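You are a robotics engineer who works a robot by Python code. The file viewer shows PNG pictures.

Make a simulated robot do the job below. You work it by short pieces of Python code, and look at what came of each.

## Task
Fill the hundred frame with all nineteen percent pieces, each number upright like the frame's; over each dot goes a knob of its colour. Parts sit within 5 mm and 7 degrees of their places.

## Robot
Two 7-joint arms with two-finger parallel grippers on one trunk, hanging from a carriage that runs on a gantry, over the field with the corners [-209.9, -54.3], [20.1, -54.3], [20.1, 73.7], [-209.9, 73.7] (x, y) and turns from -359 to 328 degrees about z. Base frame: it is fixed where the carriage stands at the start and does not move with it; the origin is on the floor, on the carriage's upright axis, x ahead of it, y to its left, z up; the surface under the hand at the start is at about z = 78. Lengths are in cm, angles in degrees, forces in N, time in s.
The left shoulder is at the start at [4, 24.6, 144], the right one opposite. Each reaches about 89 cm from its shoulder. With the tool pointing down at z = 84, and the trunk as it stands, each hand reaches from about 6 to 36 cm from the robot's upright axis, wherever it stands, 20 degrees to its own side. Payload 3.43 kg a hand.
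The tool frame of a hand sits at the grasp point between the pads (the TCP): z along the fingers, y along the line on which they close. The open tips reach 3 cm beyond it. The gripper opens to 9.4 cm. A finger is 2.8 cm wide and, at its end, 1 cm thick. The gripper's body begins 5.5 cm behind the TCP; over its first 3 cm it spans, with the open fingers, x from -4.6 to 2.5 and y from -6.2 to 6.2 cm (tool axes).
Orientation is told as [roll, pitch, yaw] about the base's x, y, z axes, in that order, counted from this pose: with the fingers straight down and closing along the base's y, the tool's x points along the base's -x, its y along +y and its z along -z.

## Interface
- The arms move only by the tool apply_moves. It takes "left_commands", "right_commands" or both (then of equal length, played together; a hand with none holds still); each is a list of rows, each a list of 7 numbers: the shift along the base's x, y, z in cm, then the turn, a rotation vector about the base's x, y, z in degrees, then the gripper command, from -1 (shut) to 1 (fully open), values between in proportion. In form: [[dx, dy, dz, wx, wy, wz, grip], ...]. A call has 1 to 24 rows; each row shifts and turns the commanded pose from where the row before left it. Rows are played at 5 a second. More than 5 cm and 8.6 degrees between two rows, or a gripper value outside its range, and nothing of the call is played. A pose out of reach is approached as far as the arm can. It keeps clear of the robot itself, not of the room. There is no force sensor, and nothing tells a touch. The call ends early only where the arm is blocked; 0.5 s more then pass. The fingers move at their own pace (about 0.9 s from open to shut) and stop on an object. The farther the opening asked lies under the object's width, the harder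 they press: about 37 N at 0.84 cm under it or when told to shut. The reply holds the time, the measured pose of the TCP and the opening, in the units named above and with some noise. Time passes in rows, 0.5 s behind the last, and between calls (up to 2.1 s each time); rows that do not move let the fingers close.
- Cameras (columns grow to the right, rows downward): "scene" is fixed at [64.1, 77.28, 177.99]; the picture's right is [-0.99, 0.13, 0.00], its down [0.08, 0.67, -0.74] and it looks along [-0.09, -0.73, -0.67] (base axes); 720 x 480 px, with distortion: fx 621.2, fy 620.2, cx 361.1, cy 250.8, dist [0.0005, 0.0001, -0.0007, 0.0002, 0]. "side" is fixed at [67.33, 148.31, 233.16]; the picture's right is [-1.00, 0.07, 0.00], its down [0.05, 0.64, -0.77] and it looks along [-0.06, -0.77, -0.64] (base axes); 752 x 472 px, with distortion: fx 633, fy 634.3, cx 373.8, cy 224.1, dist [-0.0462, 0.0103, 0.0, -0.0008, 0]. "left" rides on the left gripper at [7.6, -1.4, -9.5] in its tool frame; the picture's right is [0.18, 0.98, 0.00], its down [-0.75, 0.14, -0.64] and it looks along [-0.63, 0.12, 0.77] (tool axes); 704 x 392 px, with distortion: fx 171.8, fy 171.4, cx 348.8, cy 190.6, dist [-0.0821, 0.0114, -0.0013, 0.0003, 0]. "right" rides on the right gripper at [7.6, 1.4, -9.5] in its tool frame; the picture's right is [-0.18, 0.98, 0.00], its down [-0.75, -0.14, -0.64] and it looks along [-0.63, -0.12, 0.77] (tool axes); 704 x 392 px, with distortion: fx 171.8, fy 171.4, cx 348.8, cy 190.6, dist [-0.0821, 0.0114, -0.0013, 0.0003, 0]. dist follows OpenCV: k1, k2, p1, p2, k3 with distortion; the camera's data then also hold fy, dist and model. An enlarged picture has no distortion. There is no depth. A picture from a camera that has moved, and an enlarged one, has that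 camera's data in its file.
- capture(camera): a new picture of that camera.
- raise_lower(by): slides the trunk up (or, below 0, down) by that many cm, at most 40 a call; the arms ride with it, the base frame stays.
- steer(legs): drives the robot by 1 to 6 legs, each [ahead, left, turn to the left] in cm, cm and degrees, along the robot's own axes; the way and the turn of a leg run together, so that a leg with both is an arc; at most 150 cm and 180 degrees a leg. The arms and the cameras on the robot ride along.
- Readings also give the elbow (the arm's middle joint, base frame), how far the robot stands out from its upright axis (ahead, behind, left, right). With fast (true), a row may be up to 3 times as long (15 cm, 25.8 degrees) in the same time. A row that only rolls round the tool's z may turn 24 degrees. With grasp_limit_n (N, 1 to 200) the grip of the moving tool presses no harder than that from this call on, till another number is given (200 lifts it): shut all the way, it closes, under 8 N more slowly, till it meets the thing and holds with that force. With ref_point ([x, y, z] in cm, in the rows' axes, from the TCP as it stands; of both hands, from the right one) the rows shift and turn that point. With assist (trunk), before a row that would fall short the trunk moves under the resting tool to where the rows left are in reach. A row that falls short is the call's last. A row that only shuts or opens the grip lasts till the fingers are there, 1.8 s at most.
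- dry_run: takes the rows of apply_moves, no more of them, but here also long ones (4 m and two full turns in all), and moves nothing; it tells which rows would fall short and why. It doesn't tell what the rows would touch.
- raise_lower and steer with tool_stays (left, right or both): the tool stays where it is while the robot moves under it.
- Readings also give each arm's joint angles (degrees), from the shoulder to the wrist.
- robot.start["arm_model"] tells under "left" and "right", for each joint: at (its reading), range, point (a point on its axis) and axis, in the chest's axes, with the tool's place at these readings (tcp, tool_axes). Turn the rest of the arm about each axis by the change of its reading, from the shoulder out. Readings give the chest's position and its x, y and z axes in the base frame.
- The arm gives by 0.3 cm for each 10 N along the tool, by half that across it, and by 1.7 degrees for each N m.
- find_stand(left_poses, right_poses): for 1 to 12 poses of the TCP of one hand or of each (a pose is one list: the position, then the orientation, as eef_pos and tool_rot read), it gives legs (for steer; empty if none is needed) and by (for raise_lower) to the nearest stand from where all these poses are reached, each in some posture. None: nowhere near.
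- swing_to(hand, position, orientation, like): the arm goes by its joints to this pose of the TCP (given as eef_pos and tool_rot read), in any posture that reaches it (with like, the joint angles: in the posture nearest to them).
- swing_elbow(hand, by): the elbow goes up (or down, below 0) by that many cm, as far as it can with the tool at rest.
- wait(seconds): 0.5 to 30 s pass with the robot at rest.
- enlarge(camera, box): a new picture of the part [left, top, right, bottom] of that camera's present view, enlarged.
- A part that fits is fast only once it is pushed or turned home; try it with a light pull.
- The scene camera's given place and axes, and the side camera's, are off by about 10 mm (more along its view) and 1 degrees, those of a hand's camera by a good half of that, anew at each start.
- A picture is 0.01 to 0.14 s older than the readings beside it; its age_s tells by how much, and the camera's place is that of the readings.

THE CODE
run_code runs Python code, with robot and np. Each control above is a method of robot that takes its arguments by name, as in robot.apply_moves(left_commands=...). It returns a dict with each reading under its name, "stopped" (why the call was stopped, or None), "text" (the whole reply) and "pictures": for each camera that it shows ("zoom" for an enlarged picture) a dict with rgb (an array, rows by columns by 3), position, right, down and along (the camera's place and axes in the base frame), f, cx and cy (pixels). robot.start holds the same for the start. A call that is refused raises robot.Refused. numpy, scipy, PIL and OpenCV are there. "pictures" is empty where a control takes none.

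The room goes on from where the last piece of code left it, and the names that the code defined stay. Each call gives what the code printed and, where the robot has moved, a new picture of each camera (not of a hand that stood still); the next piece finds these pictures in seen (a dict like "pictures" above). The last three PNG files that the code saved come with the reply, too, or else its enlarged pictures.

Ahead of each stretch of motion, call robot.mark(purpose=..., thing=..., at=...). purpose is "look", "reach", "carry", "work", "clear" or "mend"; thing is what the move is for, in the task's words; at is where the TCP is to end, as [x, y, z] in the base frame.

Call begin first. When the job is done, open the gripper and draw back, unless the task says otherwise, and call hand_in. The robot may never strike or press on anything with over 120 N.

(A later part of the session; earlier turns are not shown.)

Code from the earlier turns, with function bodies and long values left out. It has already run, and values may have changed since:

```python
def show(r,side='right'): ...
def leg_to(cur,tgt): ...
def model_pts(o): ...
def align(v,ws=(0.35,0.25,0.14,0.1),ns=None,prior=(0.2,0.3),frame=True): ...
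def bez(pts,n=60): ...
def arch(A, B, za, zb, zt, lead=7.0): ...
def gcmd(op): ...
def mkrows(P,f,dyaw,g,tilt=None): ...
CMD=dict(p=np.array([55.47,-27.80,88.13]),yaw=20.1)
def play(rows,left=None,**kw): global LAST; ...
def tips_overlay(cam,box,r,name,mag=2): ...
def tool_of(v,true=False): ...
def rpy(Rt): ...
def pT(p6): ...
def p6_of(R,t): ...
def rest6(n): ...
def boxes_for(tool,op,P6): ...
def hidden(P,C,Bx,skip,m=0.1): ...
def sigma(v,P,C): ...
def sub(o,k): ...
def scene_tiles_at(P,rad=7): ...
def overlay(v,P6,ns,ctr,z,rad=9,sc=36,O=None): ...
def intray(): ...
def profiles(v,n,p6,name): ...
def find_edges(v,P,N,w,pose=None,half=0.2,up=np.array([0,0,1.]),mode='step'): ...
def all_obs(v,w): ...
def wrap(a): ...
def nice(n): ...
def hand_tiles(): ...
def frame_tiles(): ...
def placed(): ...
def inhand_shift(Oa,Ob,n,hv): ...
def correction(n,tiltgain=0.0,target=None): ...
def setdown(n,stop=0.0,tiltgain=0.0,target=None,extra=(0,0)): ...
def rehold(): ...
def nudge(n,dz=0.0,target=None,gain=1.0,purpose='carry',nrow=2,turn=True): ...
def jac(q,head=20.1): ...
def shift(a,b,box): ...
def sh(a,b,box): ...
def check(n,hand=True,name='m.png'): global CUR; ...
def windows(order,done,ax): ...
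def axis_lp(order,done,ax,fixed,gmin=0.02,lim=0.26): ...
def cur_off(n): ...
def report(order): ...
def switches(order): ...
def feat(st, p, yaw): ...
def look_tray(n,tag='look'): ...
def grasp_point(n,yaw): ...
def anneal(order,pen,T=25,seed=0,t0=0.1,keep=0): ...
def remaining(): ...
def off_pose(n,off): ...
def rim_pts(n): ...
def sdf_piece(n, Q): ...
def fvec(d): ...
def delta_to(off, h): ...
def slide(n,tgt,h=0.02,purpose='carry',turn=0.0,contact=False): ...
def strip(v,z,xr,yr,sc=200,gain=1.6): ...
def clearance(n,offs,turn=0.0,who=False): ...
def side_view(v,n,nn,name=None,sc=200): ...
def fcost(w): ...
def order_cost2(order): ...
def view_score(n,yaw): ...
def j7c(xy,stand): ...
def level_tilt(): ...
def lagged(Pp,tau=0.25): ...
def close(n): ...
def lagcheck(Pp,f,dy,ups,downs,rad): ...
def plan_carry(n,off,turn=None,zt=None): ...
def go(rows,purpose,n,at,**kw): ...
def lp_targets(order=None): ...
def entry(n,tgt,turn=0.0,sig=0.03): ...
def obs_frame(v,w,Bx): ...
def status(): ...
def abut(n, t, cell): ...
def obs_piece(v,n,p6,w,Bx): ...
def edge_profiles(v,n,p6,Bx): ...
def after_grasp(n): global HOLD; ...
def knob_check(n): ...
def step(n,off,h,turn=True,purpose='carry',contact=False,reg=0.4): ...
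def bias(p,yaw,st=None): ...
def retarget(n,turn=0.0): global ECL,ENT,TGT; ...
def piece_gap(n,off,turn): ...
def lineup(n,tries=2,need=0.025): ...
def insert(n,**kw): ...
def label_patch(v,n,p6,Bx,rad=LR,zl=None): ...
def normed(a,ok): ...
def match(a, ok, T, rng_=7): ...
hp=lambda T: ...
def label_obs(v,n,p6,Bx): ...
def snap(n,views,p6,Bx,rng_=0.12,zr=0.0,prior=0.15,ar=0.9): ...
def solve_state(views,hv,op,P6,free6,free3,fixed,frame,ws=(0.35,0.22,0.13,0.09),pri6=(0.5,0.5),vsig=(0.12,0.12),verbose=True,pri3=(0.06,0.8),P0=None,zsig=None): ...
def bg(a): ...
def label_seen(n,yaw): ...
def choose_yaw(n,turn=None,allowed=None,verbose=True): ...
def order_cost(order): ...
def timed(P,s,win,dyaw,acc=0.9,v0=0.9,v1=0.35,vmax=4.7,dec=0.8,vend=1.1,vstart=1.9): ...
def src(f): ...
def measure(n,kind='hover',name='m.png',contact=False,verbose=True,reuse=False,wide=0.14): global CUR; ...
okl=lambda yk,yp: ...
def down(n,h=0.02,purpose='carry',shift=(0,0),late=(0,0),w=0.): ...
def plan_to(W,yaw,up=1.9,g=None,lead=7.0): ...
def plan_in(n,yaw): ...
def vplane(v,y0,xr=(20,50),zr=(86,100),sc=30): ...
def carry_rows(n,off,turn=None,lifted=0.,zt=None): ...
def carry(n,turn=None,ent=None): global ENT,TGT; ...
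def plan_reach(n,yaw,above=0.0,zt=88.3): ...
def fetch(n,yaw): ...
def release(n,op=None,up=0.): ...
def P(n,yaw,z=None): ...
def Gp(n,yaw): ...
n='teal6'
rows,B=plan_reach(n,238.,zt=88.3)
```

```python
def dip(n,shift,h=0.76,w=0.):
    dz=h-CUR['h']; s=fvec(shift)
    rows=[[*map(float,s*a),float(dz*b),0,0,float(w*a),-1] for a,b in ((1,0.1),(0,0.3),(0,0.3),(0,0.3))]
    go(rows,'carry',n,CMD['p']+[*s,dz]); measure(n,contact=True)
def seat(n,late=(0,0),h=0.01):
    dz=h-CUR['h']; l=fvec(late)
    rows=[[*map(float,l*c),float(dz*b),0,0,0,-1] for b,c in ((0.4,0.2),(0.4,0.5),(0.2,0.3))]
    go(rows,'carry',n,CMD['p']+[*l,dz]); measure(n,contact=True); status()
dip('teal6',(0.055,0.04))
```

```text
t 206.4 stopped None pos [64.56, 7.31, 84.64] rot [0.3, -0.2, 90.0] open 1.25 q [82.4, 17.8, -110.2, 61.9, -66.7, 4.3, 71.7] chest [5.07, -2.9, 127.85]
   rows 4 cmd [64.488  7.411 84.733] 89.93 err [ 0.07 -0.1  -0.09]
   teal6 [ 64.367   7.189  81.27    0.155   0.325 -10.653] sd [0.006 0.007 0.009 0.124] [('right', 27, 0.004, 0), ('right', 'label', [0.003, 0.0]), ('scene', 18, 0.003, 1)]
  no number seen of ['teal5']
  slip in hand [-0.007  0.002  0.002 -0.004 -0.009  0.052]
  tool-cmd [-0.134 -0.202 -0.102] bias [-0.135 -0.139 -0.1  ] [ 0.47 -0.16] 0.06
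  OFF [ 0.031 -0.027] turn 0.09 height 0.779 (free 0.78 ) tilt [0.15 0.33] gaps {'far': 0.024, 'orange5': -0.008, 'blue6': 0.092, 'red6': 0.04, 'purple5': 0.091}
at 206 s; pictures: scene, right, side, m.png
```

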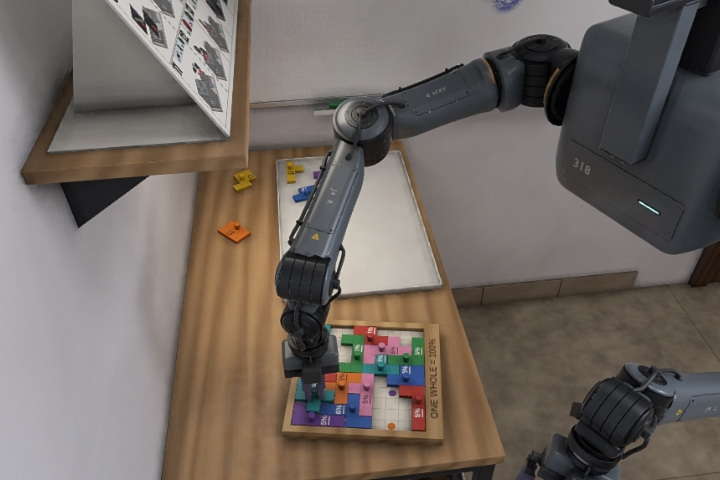

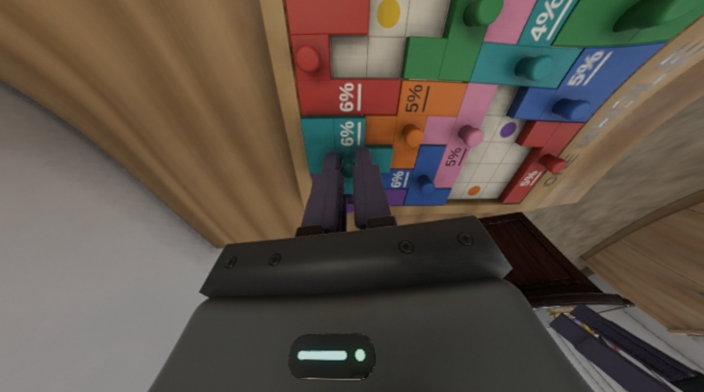

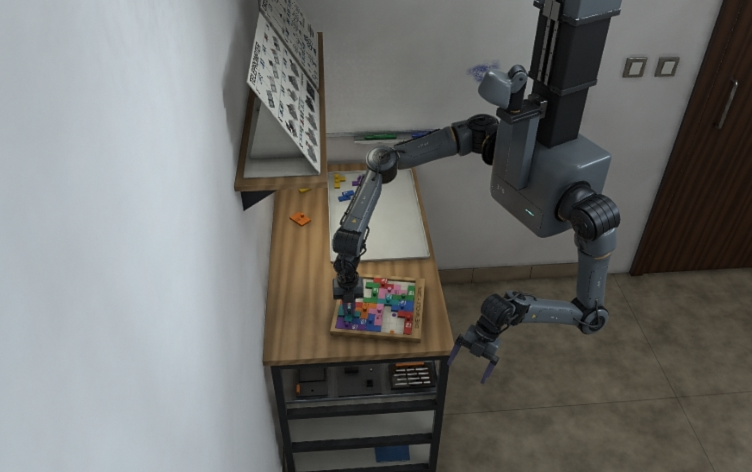

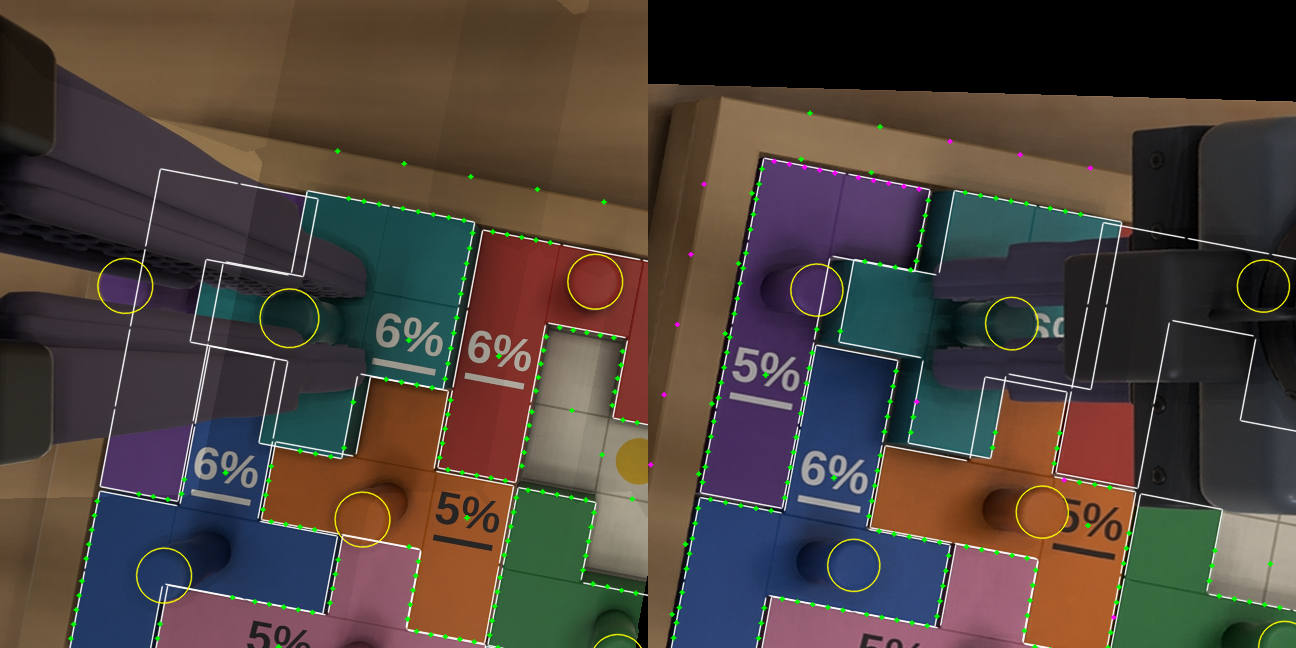

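```python
seat('teal6',late=(-0.01,-0.095))
```

```text
t 207.2 stopped None pos [64.55, 7.24, 83.79] rot [0.3, -0.2, 90.0] open 1.25 q [81.7, 17.5, -110.4, 61.1, -66.0, 4.1, 71.4] chest [5.08, -2.9, 127.85]
   rows 3 cmd [64.46   7.32  83.964] 89.93 err [ 0.09 -0.08 -0.17]
   teal6 [ 64.358   7.119  80.506   0.21    0.295 -10.594] sd [0.006 0.008 0.01  0.139] [('right', 15, 0.003, 0), ('right', 'label', [-0.0, -0.001]), ('scene', 14, 0.004, 0)]
  shifted orange5 [ 0.011 -0.053] -0.37 [('right', [0.001, -0.047]), ('scene', [-0.012, -0.051])]
  no number seen of ['teal5']
  slip in hand [ 0.001 -0.008 -0.     0.067  0.022  0.   ]
  tool-cmd [-0.121 -0.18  -0.101] bias [-0.135 -0.138 -0.1  ] [ 0.44 -0.19] 0.09
  OFF [ 0.037 -0.104] turn 0.12 height 0.015 (free 0.04 ) tilt [0.21 0.3 ] gaps {'far': 0.016, 'orange5': -0.013, 'blue6': 0.093, 'red6': -0.014, 'purple5': 0.085}
   {'pink6': (0.017, 0.039, -0.12), 'green5': (-0.037, -0.014, -0.13), 'red5': (-0.024, -0.039, -0.32), 'orange5': (0.015, -0.036, -0.13), 'teal4': (0.015, -0.007, 0.21), 'red4': (0.027, -0.031, -0.2), 'blue5': (-0.049, -0.037, 0.06), 'pink5': (0.048, -0.04, 0.04), 'green6': (-0.018, -0.044, -0.12), 'blue6': (-0.004, 0.049, 0.03), 'red6': (0.061, -0.025, 0.16), 'teal5': (0.061, -0.042, 0.07), 'purple5': (0.062, 0.059, -0.07)}
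at 207 s; pictures: scene, right, side, m.png
```

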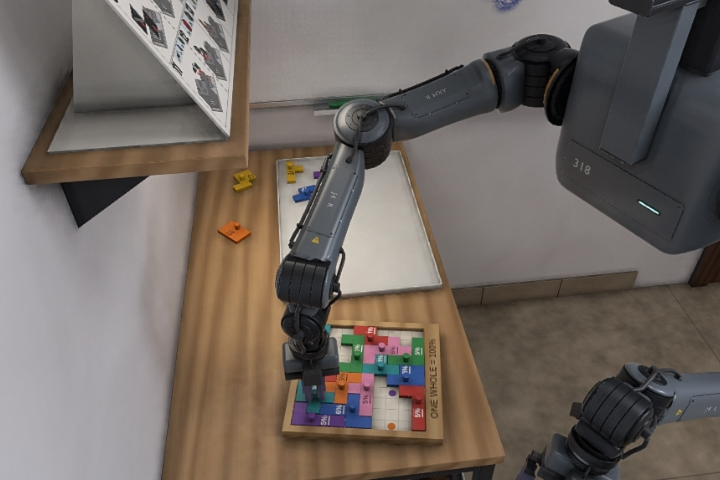

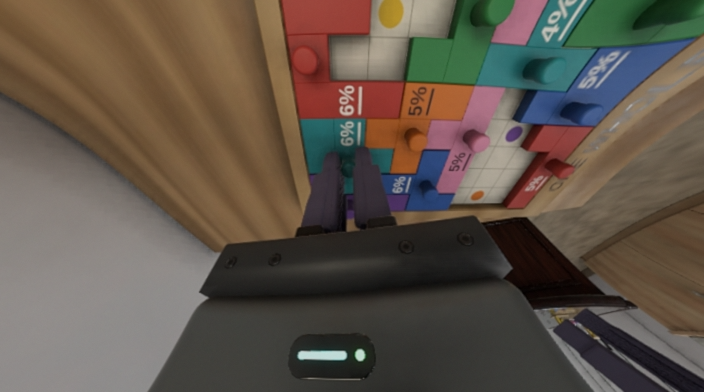

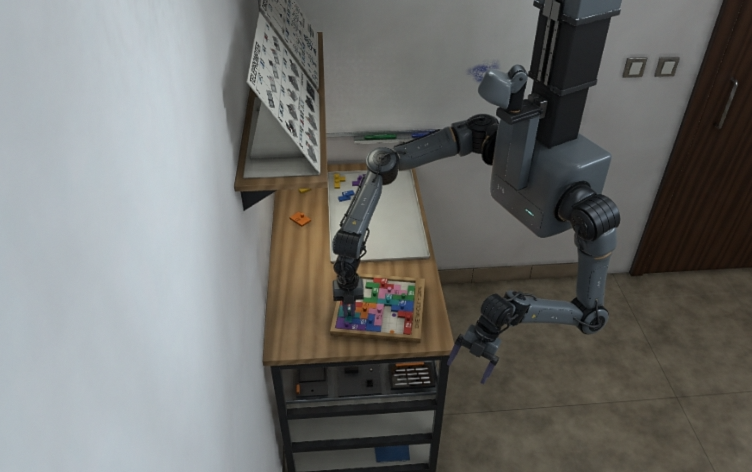

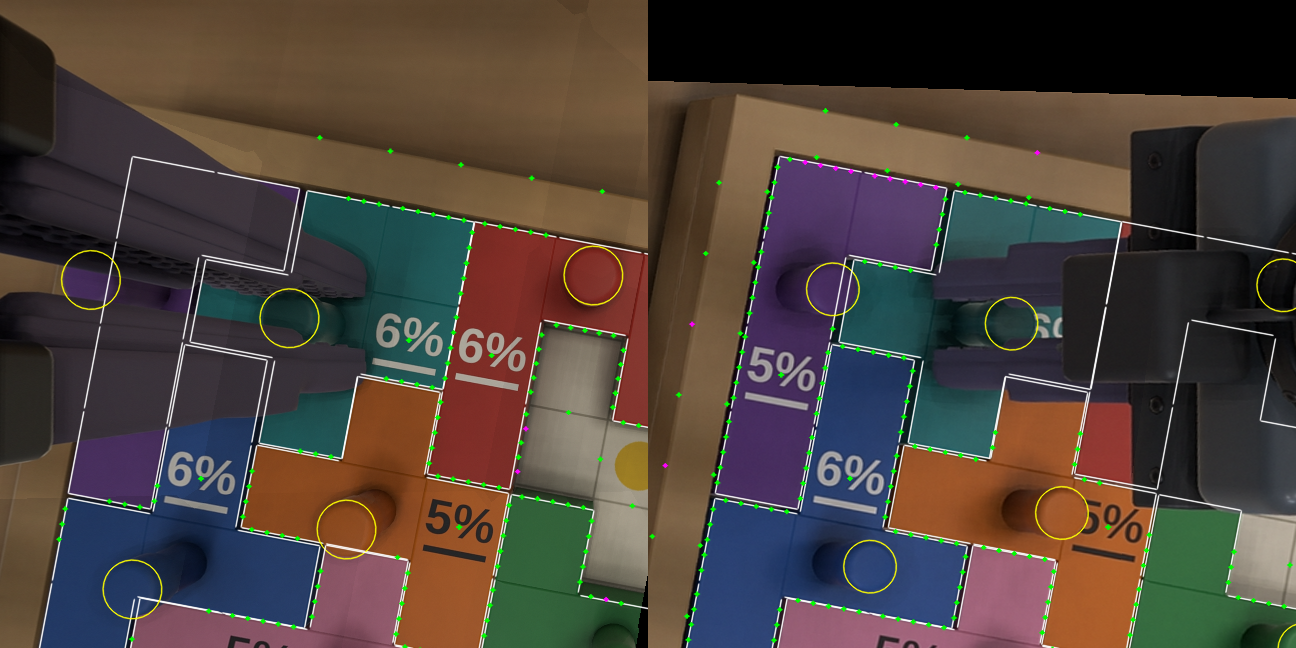

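```python
release('teal6',up=2.2); assert abs(CUR['zfree'])<0.15
report(remaining()); choose_yaw('blue4')
fetch('blue4',140)
```

```text
t 208.7 stopped None pos [64.57, 7.04, 86.09] rot [0.3, -0.2, 90.0] open 3.16 q [83.6, 18.7, -109.1, 63.8, -68.2, 4.0, 72.3] chest [5.07, -2.9, 127.85]
   rows 3 cmd [64.46   7.32  86.164] 89.93 err [ 0.11 -0.28 -0.07]
   teal6 [ 64.352   7.122  80.49   -0.001   0.001 -10.536] sd [0.004 0.005 0.003 0.083] [('right', 32, 0.004, 0), ('right', 'label', [0.001, -0.001]), ('scene', 15, 0.004, 0), ('scene', 'label', [0.001, 0.008])]
  no number seen of ['teal5']
  tool-cmd [-0.134 -0.133 -0.11 ] bias [-0.135 -0.138 -0.1  ] [ 0.42 -0.13] 0.08
  OFF [ 0.03 -0.1 ] turn 0.2 height -0.0 (free 0.0 ) tilt [-0.  0.] gaps {'far': 0.017, 'orange5': -0.01, 'blue6': 0.084, 'red6': -0.008, 'purple5': 0.093}
   {'teal6': (0.03, -0.1, 0.2), 'pink6': (0.021, 0.039, -0.11), 'green5': (-0.033, -0.015, -0.12), 'red5': (-0.022, -0.041, -0.27), 'orange5': (0.017, -0.038, -0.19), 'teal4': (0.018, -0.006, 0.24), 'red4': (0.032, -0.03, -0.19), 'blue5': (-0.047, -0.039, 0.07), 'pink5': (0.049, -0.039, 0.04), 'green6': (-0.015, -0.043, -0.1), 'blue6': (-0.005, 0.052, 0.04), 'red6': (0.064, -0.024, 0.21), 'teal5': (0.066, -0.038, 0.09), 'purple5': (0.063, 0.062, -0.08)}
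   blue4 [-0.    -0.024] [0.15, 0.11]
   purple6 [-0.    -0.046] [0.19, 9.0]
   yellow5 [-0. -0.] [0.17, 0.14]
   yellow6 [-0.    -0.003] [0.2, 0.1]
   orange6 [-0. -0.] [0.14, 0.22]
c 96 165 [(146, 120, 0.014, 0.7, 0.0), (116, 90, 0.015, 0.9, 0.1), (131, 105, 0.014, 0.8, 0.0), (161, 135, 0.013, 0.5, 0.0), (101, 75, 0.017, 0.9, 0.0), (176, 150, 0.012, 0.4, 0.0), (71, 45, 0.021, 0.7, 0.0), (56, 30, 0.021, 0.6, 0.0)]
rows 19 lag [0.22]
t 213.0 stopped None pos [62.04, -57.88, 82.9] rot [0.3, -0.1, 140.0] open 3.16 q [78.9, 85.0, -119.9, 63.0, -52.3, 16.3, -40.6] chest [5.07, -2.9, 127.85]
   rows 19 cmd [ 62.16  -57.721  82.962] 140.0 err [-0.12 -0.16 -0.06]
  knob in the tool [ 0.074 -0.2    3.323] edge points 26
t 214.9 stopped None pos [62.03, -57.88, 82.95] rot [0.3, -0.2, 140.0] open 1.22 q [78.9, 85.1, -119.8, 63.1, -52.4, 16.2, -40.6] chest [5.07, -2.9, 127.85]
   rows 1 cmd [ 62.16  -57.721  82.962] 140.0 err [-0.13 -0.16 -0.01]
   blue4 [ 62.037 -57.895  79.497  -0.002  -0.012  16.399] sd [0.009 0.01  0.003 0.141] [('right', 30, 0.005, 1), ('right', 'label', [-0.0, 0.003]), ('scene', 13, 0.013, 1)]
  moved by grasp [-0.089 -0.122  0.986] in hand [ 0.089 -0.04   3.355] tool-cmd [-0.195 -0.134 -0.11 ] [ 0.427 -0.151] -0.08 ref pts 62
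at 215 s; pictures: scene, right, side, m.png, g.png
```

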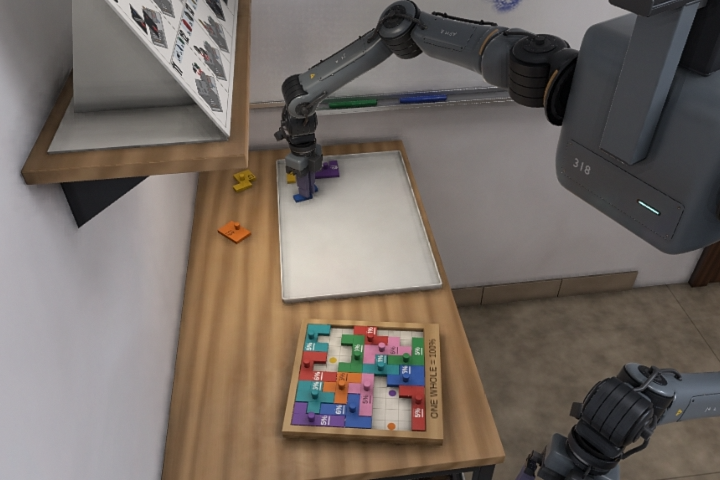

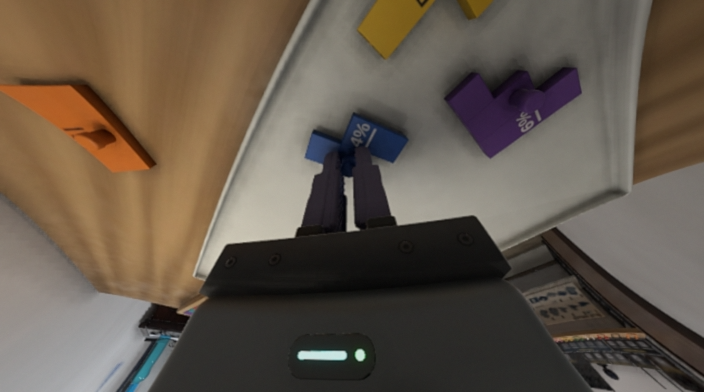

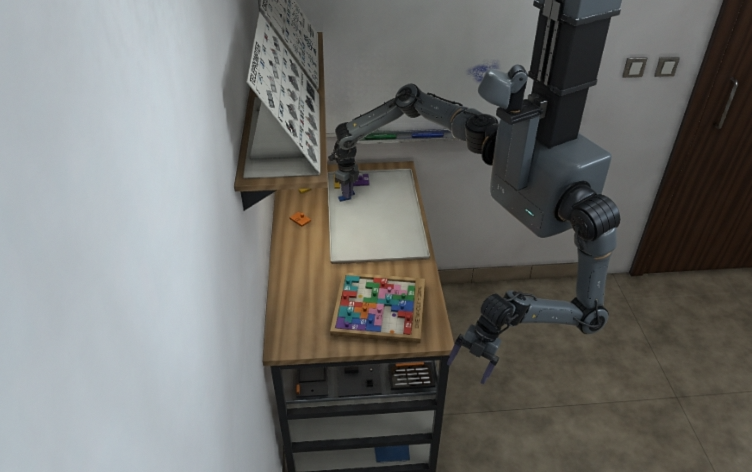

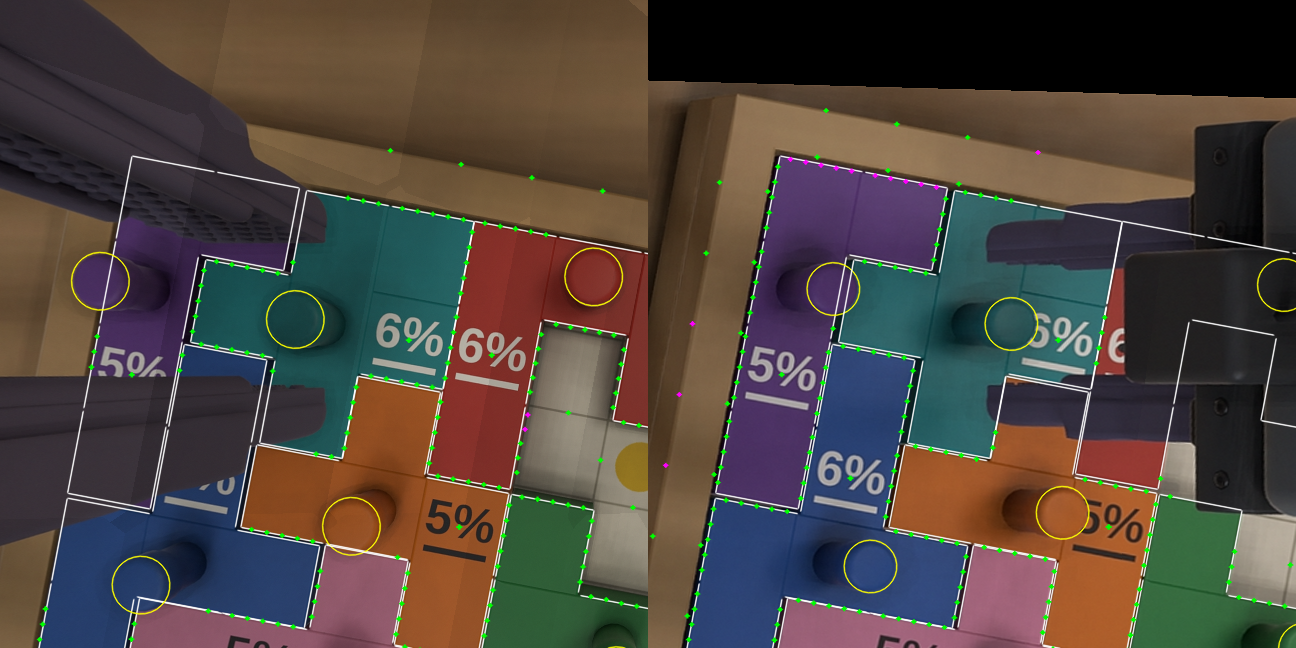

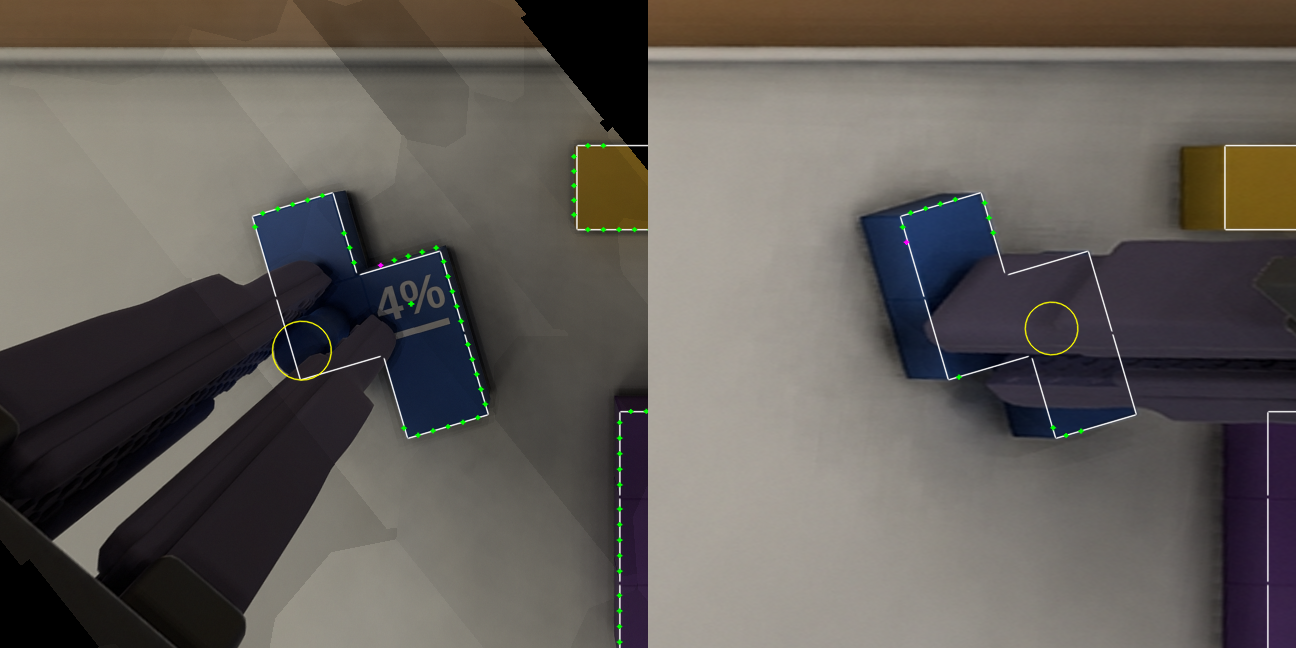

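```python
carry('blue4')
```

```text
rows 19 lag [0.   0.09 0.26]
t 219.0 stopped None pos [59.34, -6.5, 85.51] rot [0.3, 0.0, 113.1] open 1.22 q [83.5, 43.8, -109.2, 94.7, -66.9, -6.3, 52.9] chest [5.07, -2.89, 127.89]
   rows 19 cmd [59.474 -6.277 85.644] 112.87 err [-0.13 -0.22 -0.13]
   blue4 [ 59.366  -6.588  82.2    -0.052   0.011 -10.473] sd [0.007 0.008 0.01  0.139] [('right', 32, 0.004, 0), ('right', 'label', [0.003, 0.002]), ('scene', 16, 0.007, 1)]
  slip in hand [ 0.001 -0.006  0.003  0.06   0.1   -0.036]
  tool-cmd [-0.157 -0.23  -0.092] bias [-0.182 -0.158 -0.098] [ 0.41 -0.02] 0.22
  OFF [ 0.083 -0.101] turn 0.25 height 1.71 (free 1.73 ) tilt [-0.05  0.01] gaps {'right': -0.056, 'red4': 0.123, 'green6': 0.111, 'teal5': 0.008}
target [-0.   -0.03] entry [ 0.03 -0.03] p 0.7 clear 0.03
at 219 s; pictures: scene, right, side, m.png
```

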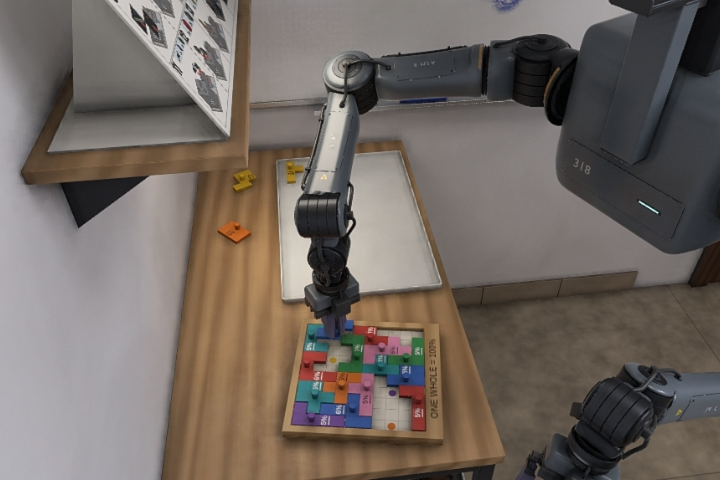

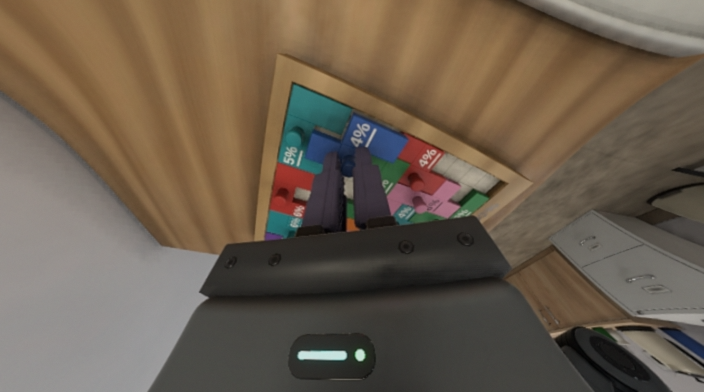

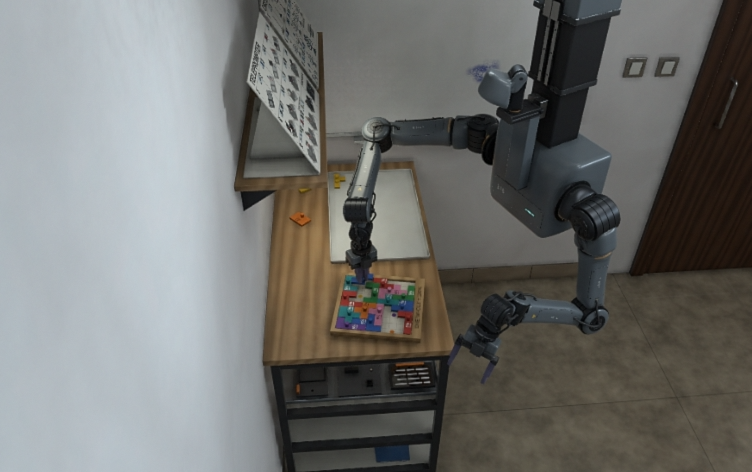

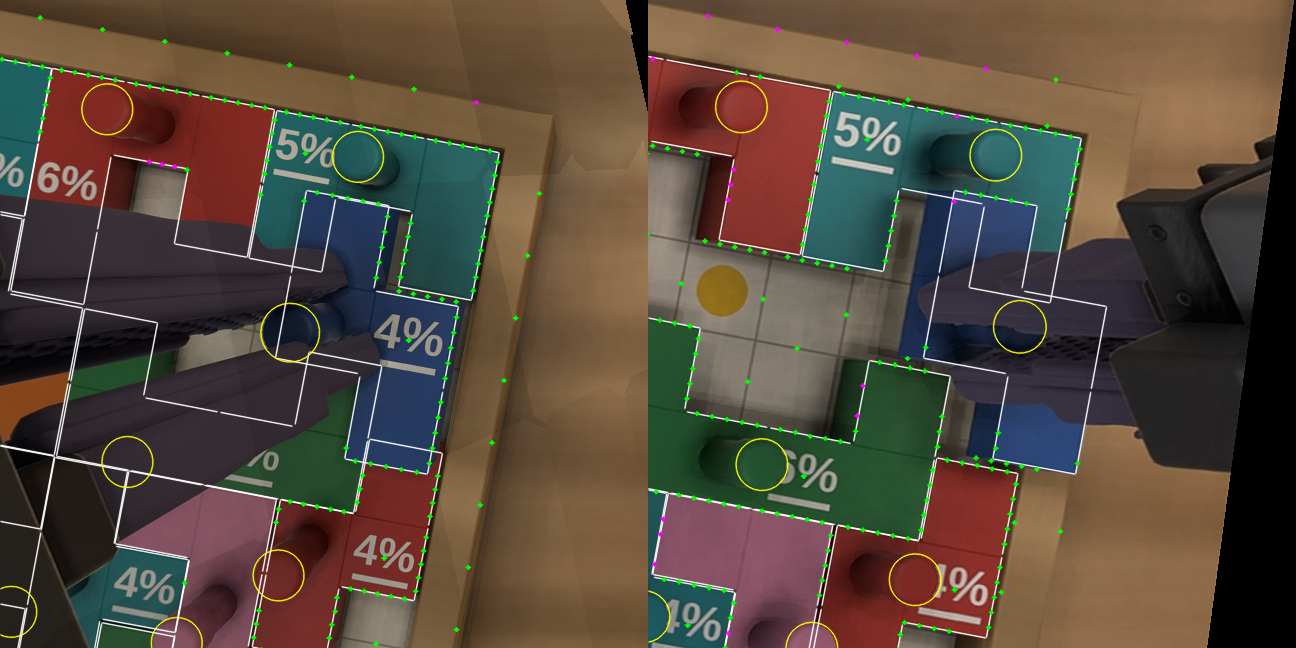

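```python
step('blue4',np.array([0.045,-0.055]),1.15,reg=0.,turn=False); retarget('blue4')
```

```text
step [-0.028  0.052 -0.56 ] 0.0
t 219.9 stopped None pos [59.52, -6.41, 85.13] rot [0.3, 0.0, 113.1] open 1.22 q [82.9, 43.4, -109.3, 94.0, -66.3, -6.6, 52.6] chest [5.07, -2.89, 127.89]
   rows 3 cmd [59.445 -6.226 85.084] 112.87 err [ 0.07 -0.18  0.05]
   blue4 [ 59.39   -6.501  81.653  -0.01    0.047 -10.443] sd [0.007 0.007 0.01  0.138] [('right', 32, 0.002, 0), ('right', 'label', [0.001, 0.001]), ('scene', 17, 0.016, 3)]
  slip in hand [0.    0.004 0.001 0.034 0.109 0.063]
  tool-cmd [-0.108 -0.197 -0.08 ] bias [-0.145 -0.194 -0.089] [0.35 0.02] 0.19
  OFF [ 0.089 -0.011] turn 0.28 height 1.162 (free 1.16 ) tilt [-0.01  0.05] gaps {'right': 0.032, 'red4': 0.131, 'green6': 0.02, 'teal5': 0.011}
target [-0.   -0.03] entry [ 0.03 -0.03] p 0.686 clear 0.03
at 220 s; pictures: scene, right, side, m.png
```

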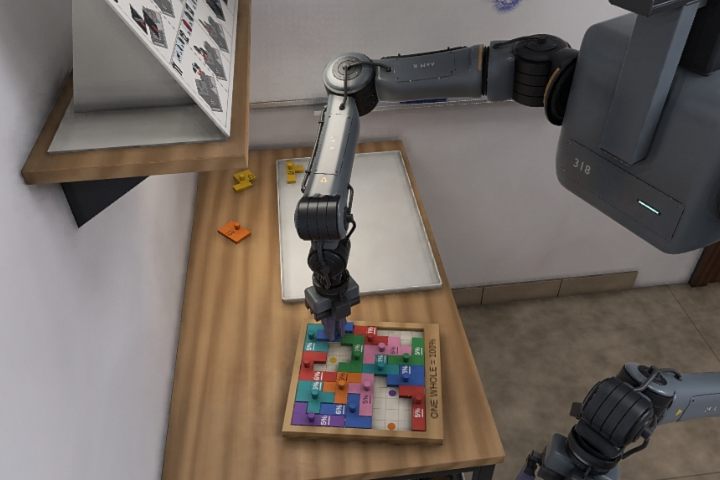

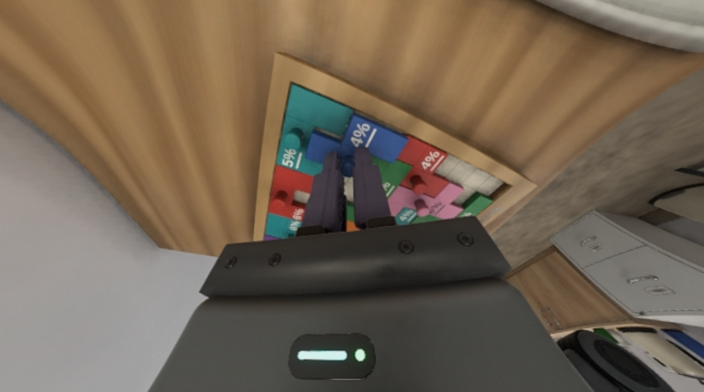

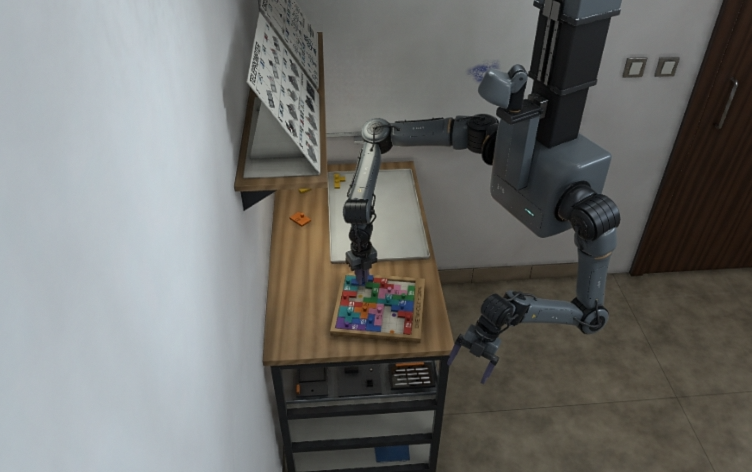

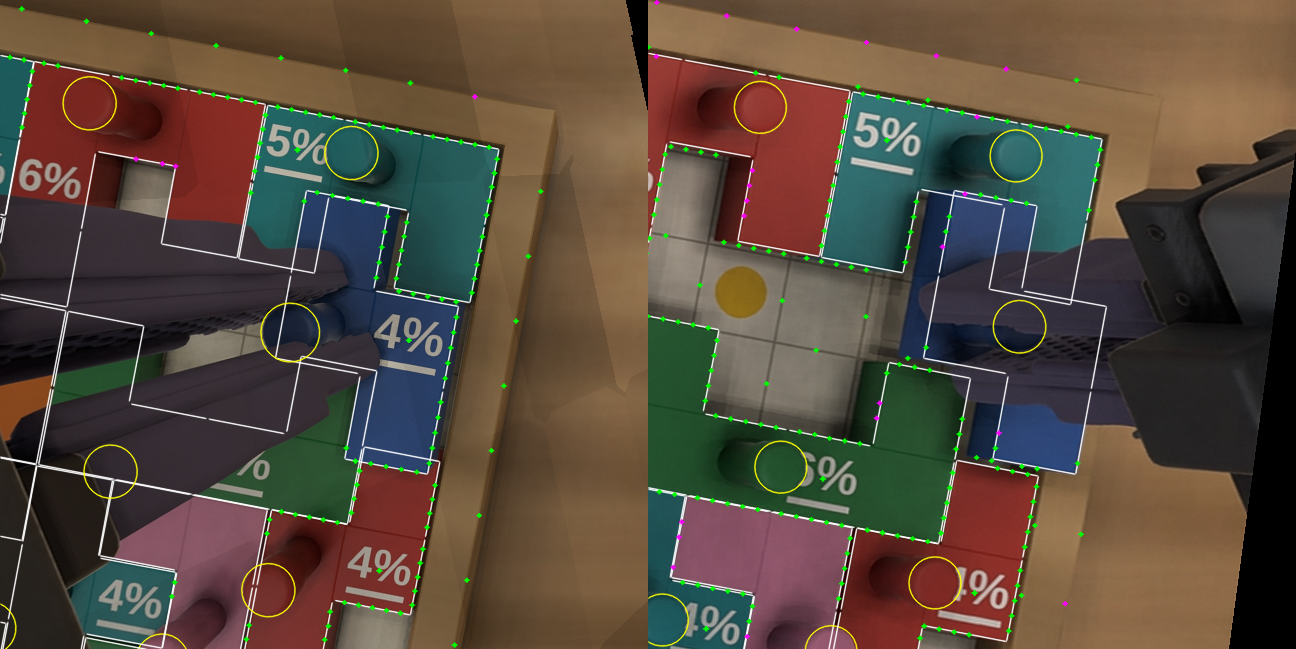

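```python
dip('blue4',(-0.04,-0.035))
if CUR['h']<0.86 and CUR['zfree']<0.88:
    seat('blue4',late=np.clip(np.array([0.02,-0.04])-CUR['off'],-0.05,0.05)*0.7)
```

```text
t 221.0 stopped None pos [59.37, -6.44, 84.68] rot [0.3, 0.0, 113.1] open 1.22 q [82.5, 43.3, -109.4, 93.8, -66.0, -6.8, 52.5] chest [5.07, -2.9, 127.89]
   rows 4 cmd [59.399 -6.253 84.682] 112.87 err [-0.03 -0.19 -0.  ]
   blue4 [ 59.289  -6.485  81.295   0.066   0.043 -10.438] sd [0.007 0.007 0.01  0.137] [('right', 32, 0.002, 0), ('right', 'label', [0.002, 0.0]), ('scene', 18, 0.025, 7)]
  slip in hand [-0.002  0.003 -0.     0.097  0.007 -0.013]
  tool-cmd [-0.163 -0.155 -0.034] bias [-0.118 -0.18  -0.083] [0.34 0.05] 0.21
  OFF [-0.017 -0.017] turn 0.27 height 0.805 (free 0.8 ) tilt [0.07 0.04] gaps {'right': 0.026, 'red4': 0.029, 'green6': 0.02, 'teal5': 0.017}
t 221.7 stopped None pos [59.4, -6.38, 83.97] rot [0.3, 0.0, 113.1] open 1.22 q [81.6, 42.8, -109.6, 92.7, -65.2, -7.1, 51.8] chest [5.08, -2.9, 127.89]
   rows 3 cmd [59.422 -6.273 83.887] 112.87 err [-0.02 -0.11  0.08]
   blue4 [ 59.372  -6.49   80.487   0.044   0.242 -10.334] sd [0.007 0.008 0.01  0.157] [('right', 22, 0.003, 0), ('right', 'label', [0.002, -0.001]), ('scene', 7, 0.028, 2)]
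  slip in hand [-0.005  0.006 -0.    -0.059  0.186  0.108]
  tool-cmd [-0.099 -0.143 -0.043] bias [-0.118 -0.18  -0.083] [0.33 0.05] 0.21
  OFF [ 0.067 -0.006] turn 0.38 height -0.003 (free -0.0 ) tilt [0.04 0.24] gaps {'right': 0.031, 'red4': 0.114, 'green6': 0.013, 'teal5': 0.01}
   {'teal6': (0.029, -0.106, 0.18), 'pink6': (0.02, 0.036, -0.17), 'green5': (-0.034, -0.015, -0.15), 'red5': (-0.024, -0.038, -0.37), 'orange5': (0.018, -0.05, -0.26), 'teal4': (0.015, -0.011, 0.19), 'red4': (0.024, -0.036, -0.15), 'blue5': (-0.05, -0.036, 0.06), 'pink5': (0.047, -0.043, -0.02), 'green6': (-0.017, -0.046, -0.25), 'blue6': (0.0, 0.045, 0.12), 'red6': (0.06, -0.04, 0.2), 'teal5': (0.055, -0.034, -0.12), 'purple5': (0.063, 0.055, -0.13)}
at 222 s; pictures: scene, right, side, m.png
```

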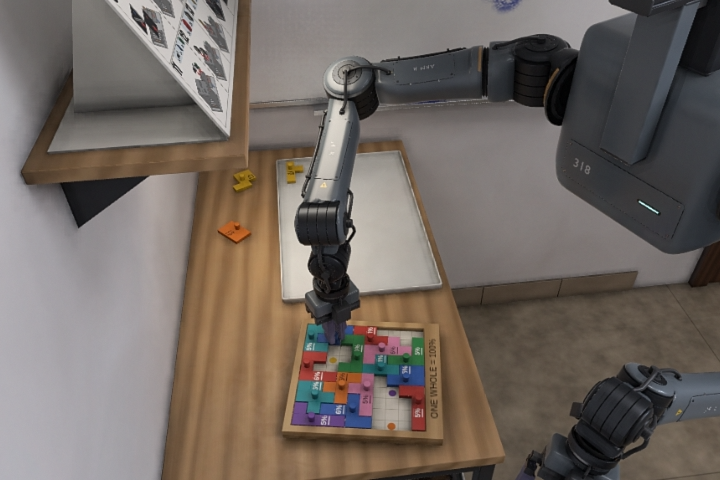

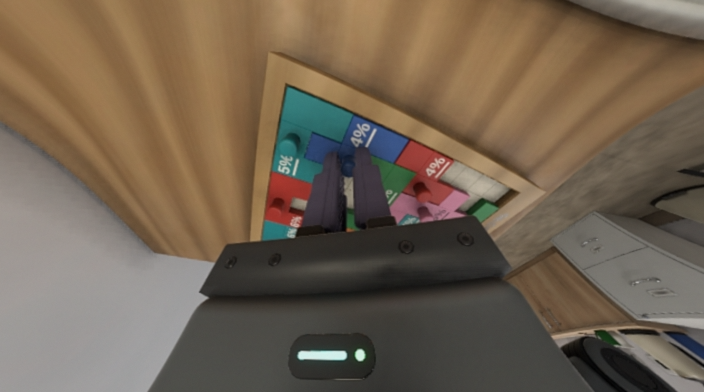

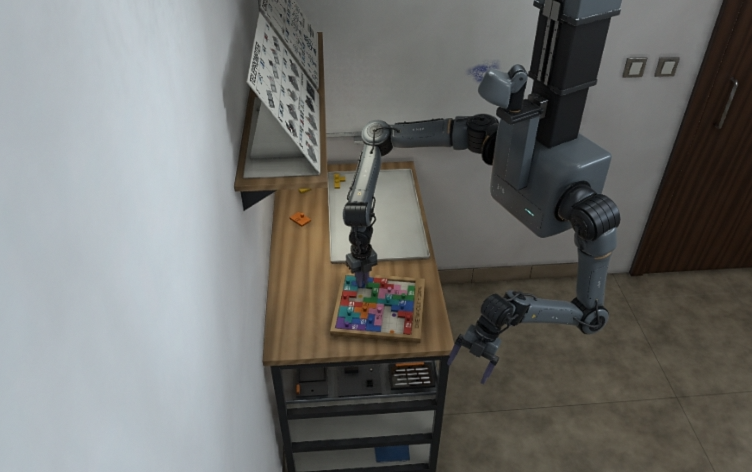

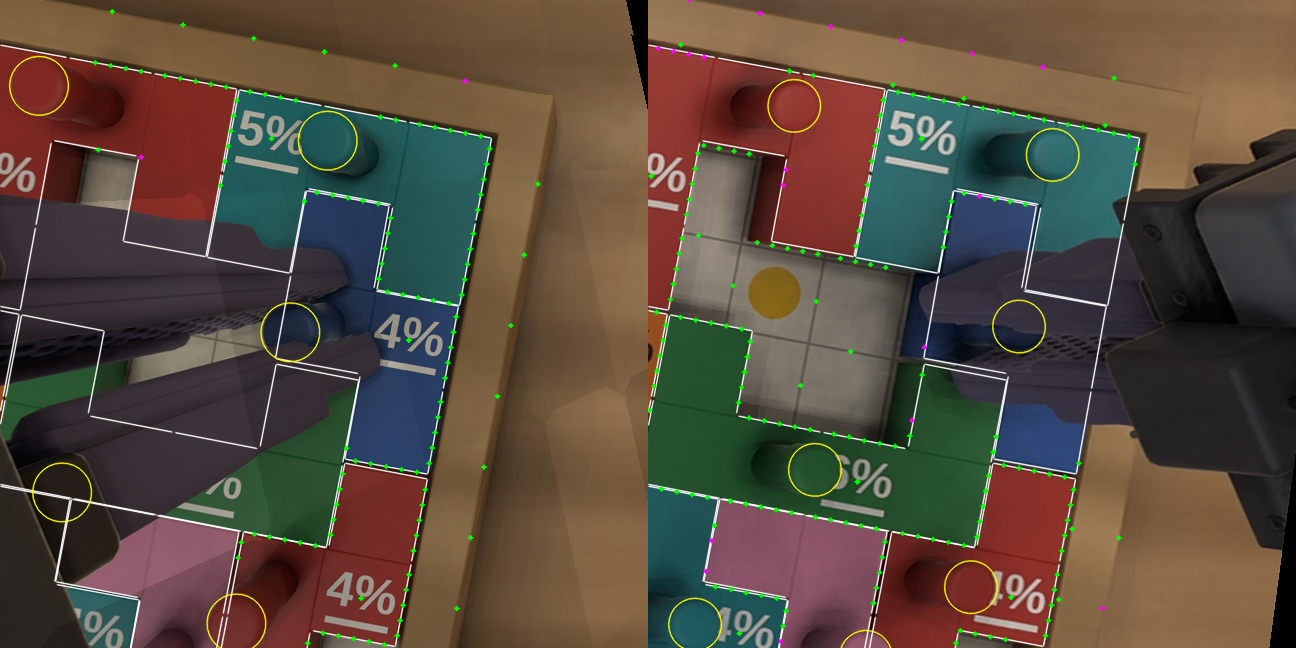

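```python
step('blue4',CUR['off']+[-0.01,-0.065],0.0,reg=0.,turn=False,contact=True); status()
```

```text
step [-0.022 -0.062  0.003] 0.0
t 222.4 stopped None pos [59.36, -6.43, 83.98] rot [0.3, -0.1, 113.1] open 1.22 q [81.6, 43.0, -109.6, 92.9, -65.1, -7.1, 51.9] chest [5.07, -2.88, 127.89]
   rows 3 cmd [59.4   -6.335 83.891] 112.87 err [-0.04 -0.09  0.09]
   blue4 [ 59.333  -6.53   80.494   0.228   0.218 -10.5  ] sd [0.007 0.008 0.01  0.153] [('right', 22, 0.002, 0), ('right', 'label', [0.002, -0.002]), ('scene', 7, 0.009, 1)]
  slip in hand [ 0.005  0.003  0.001  0.085 -0.027 -0.095]
  tool-cmd [-0.119 -0.128 -0.041] bias [-0.118 -0.18  -0.083] [ 0.3  -0.03] 0.15
  OFF [ 0.037 -0.052] turn 0.21 height 0.003 (free 0.0 ) tilt [0.23 0.22] gaps {'right': -0.005, 'red4': 0.079, 'green6': 0.055, 'teal5': 0.037}
   {'teal6': (0.029, -0.106, 0.18), 'pink6': (0.02, 0.036, -0.17), 'green5': (-0.033, -0.015, -0.15), 'red5': (-0.024, -0.038, -0.38), 'orange5': (0.018, -0.05, -0.27), 'teal4': (0.015, -0.011, 0.18), 'red4': (0.025, -0.035, -0.14), 'blue5': (-0.05, -0.036, 0.06), 'pink5': (0.047, -0.043, -0.03), 'green6': (-0.016, -0.046, -0.26), 'blue6': (0.0, 0.044, 0.13), 'red6': (0.06, -0.04, 0.2), 'teal5': (0.057, -0.032, -0.12), 'purple5': (0.063, 0.055, -0.14)}
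at 222 s; pictures: scene, side, m.png
```

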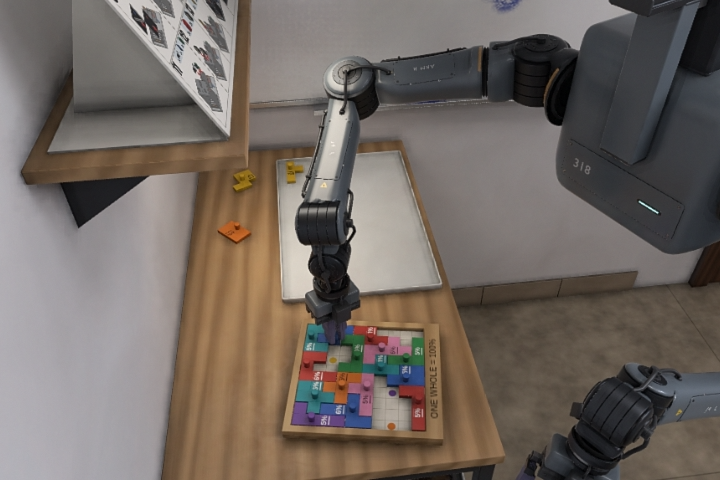

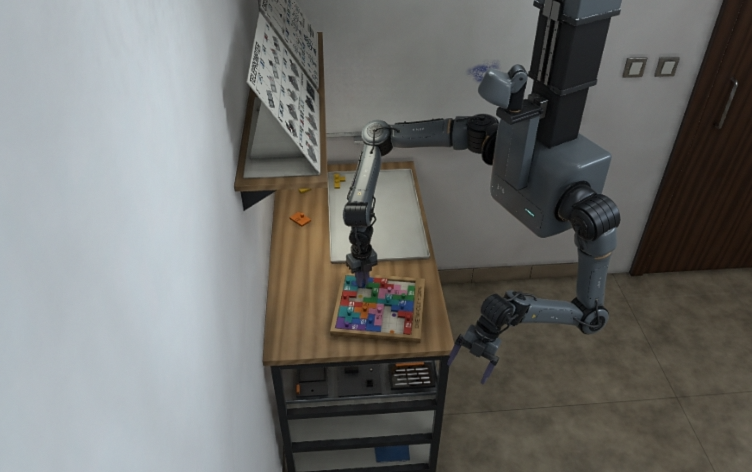

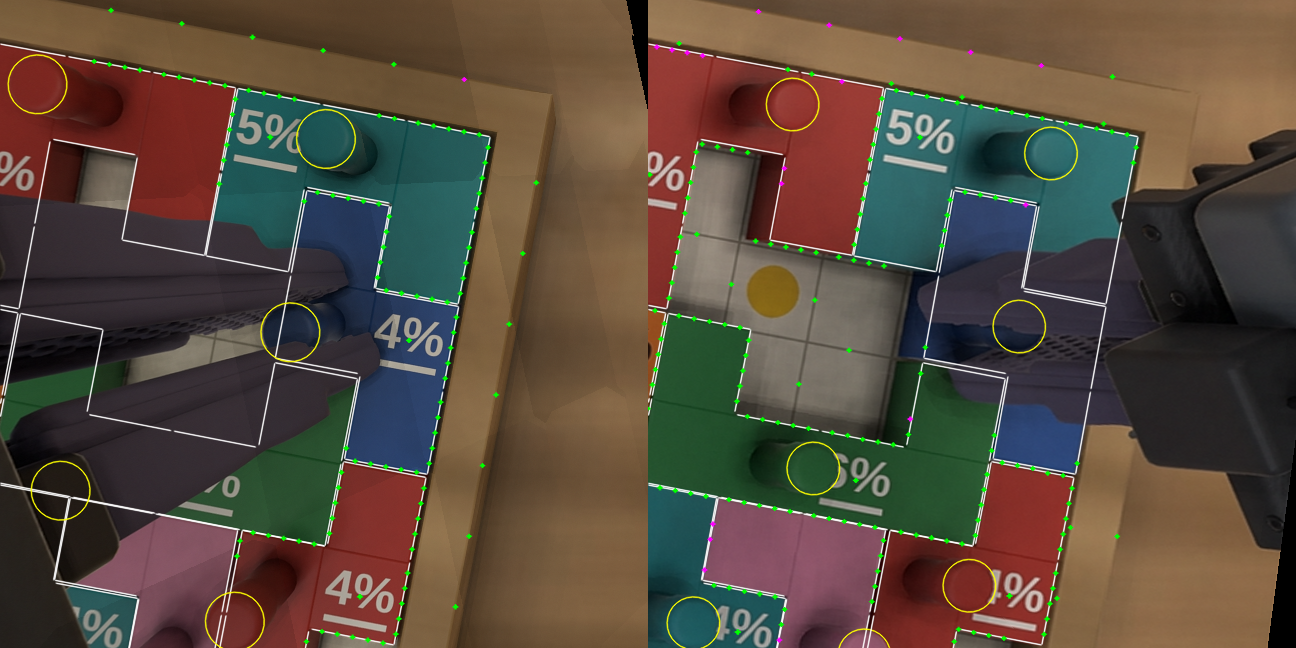

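```python
release('blue4',up=2.2); assert abs(CUR['zfree'])<0.15
report(remaining()); choose_yaw('purple6',allowed=okl)
fetch('purple6',221)
```

```text
t 223.9 stopped None pos [59.4, -6.38, 86.04] rot [0.2, -0.1, 113.1] open 3.22 q [83.6, 44.3, -108.4, 95.4, -67.7, -6.5, 53.1] chest [5.07, -2.89, 127.89]
   rows 3 cmd [59.4   -6.335 86.091] 112.87 err [ 0.   -0.04 -0.05]
   blue4 [ 59.338  -6.534  80.49    0.002   0.001 -10.528] sd [0.006 0.005 0.003 0.137] [('right', 24, 0.003, 0), ('right', 'label', [0.003, -0.004]), ('scene', 11, 0.011, 3), ('scene', 'label', [0.005, 0.011])]
  tool-cmd [-0.162 -0.168 -0.038] bias [-0.118 -0.18  -0.083] [ 0.27 -0.12] 0.17
  OFF [ 0.045 -0.053] turn 0.19 height -0.0 (free 0.0 ) tilt [0. 0.] gaps {'right': -0.005, 'red4': 0.084, 'green6': 0.06, 'teal5': 0.031}
   {'teal6': (0.029, -0.103, 0.19), 'pink6': (0.023, 0.035, -0.16), 'green5': (-0.032, -0.016, -0.15), 'red5': (-0.025, -0.039, -0.37), 'blue4': (0.045, -0.053, 0.19), 'orange5': (0.019, -0.049, -0.25), 'teal4': (0.016, -0.011, 0.19), 'red4': (0.028, -0.033, -0.14), 'blue5': (-0.049, -0.037, 0.07), 'pink5': (0.047, -0.042, -0.01), 'green6': (-0.015, -0.043, -0.22), 'blue6': (-0.0, 0.046, 0.14), 'red6': (0.061, -0.036, 0.21), 'teal5': (0.06, -0.026, -0.1), 'purple5': (0.062, 0.058, -0.13)}
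   purple6 [-0.    -0.051] [0.19, 9.0]
   yellow5 [-0. -0.] [0.17, 0.14]
   yellow6 [-0.    -0.003] [0.2, 0.11]
   orange6 [-0. -0.] [0.14, 0.22]
c 88 188 [(221, 120, 0.017, 0.0, 0.7), (206, 105, 0.018, 0.0, 0.8), (191, 90, 0.019, 0.0, 0.9)]
rows 20 lag [0.21]
t 228.4 stopped None pos [56.15, -69.65, 82.9] rot [0.4, 0.1, -138.8] open 3.22 q [72.3, 88.7, -126.2, 50.7, -42.9, 30.1, -129.9] chest [5.23, -3.05, 127.58]
   rows 20 cmd [ 56.192 -69.484  82.948] 221.0 err [-0.04 -0.17 -0.05]
  knob in the tool [ 0.049 -0.13   3.455] edge points 37
t 229.8 stopped None pos [56.14, -69.66, 82.87] rot [0.4, 0.1, -138.8] open 1.26 q [72.3, 88.7, -126.2, 50.7, -42.8, 30.1, -129.8] chest [5.22, -3.05, 127.58]
   rows 1 cmd [ 56.192 -69.484  82.948] 221.0 err [-0.05 -0.18 -0.08]
   purple6 [ 56.159 -69.576  79.495  -0.016   0.001  89.869] sd [0.006 0.008 0.003 0.107] [('right', 28, 0.004, 2), ('scene', 34, 0.005, 8), ('scene', 'label', [0.003, -0.0])]
  moved by grasp [ 0.023 -0.03  -0.134] in hand [ 0.1   -0.049  3.403] tool-cmd [-0.091 -0.184 -0.05 ] [0.301 0.061] 0.09 ref pts 40
at 230 s; pictures: scene, right, side, m.png, g.png
```

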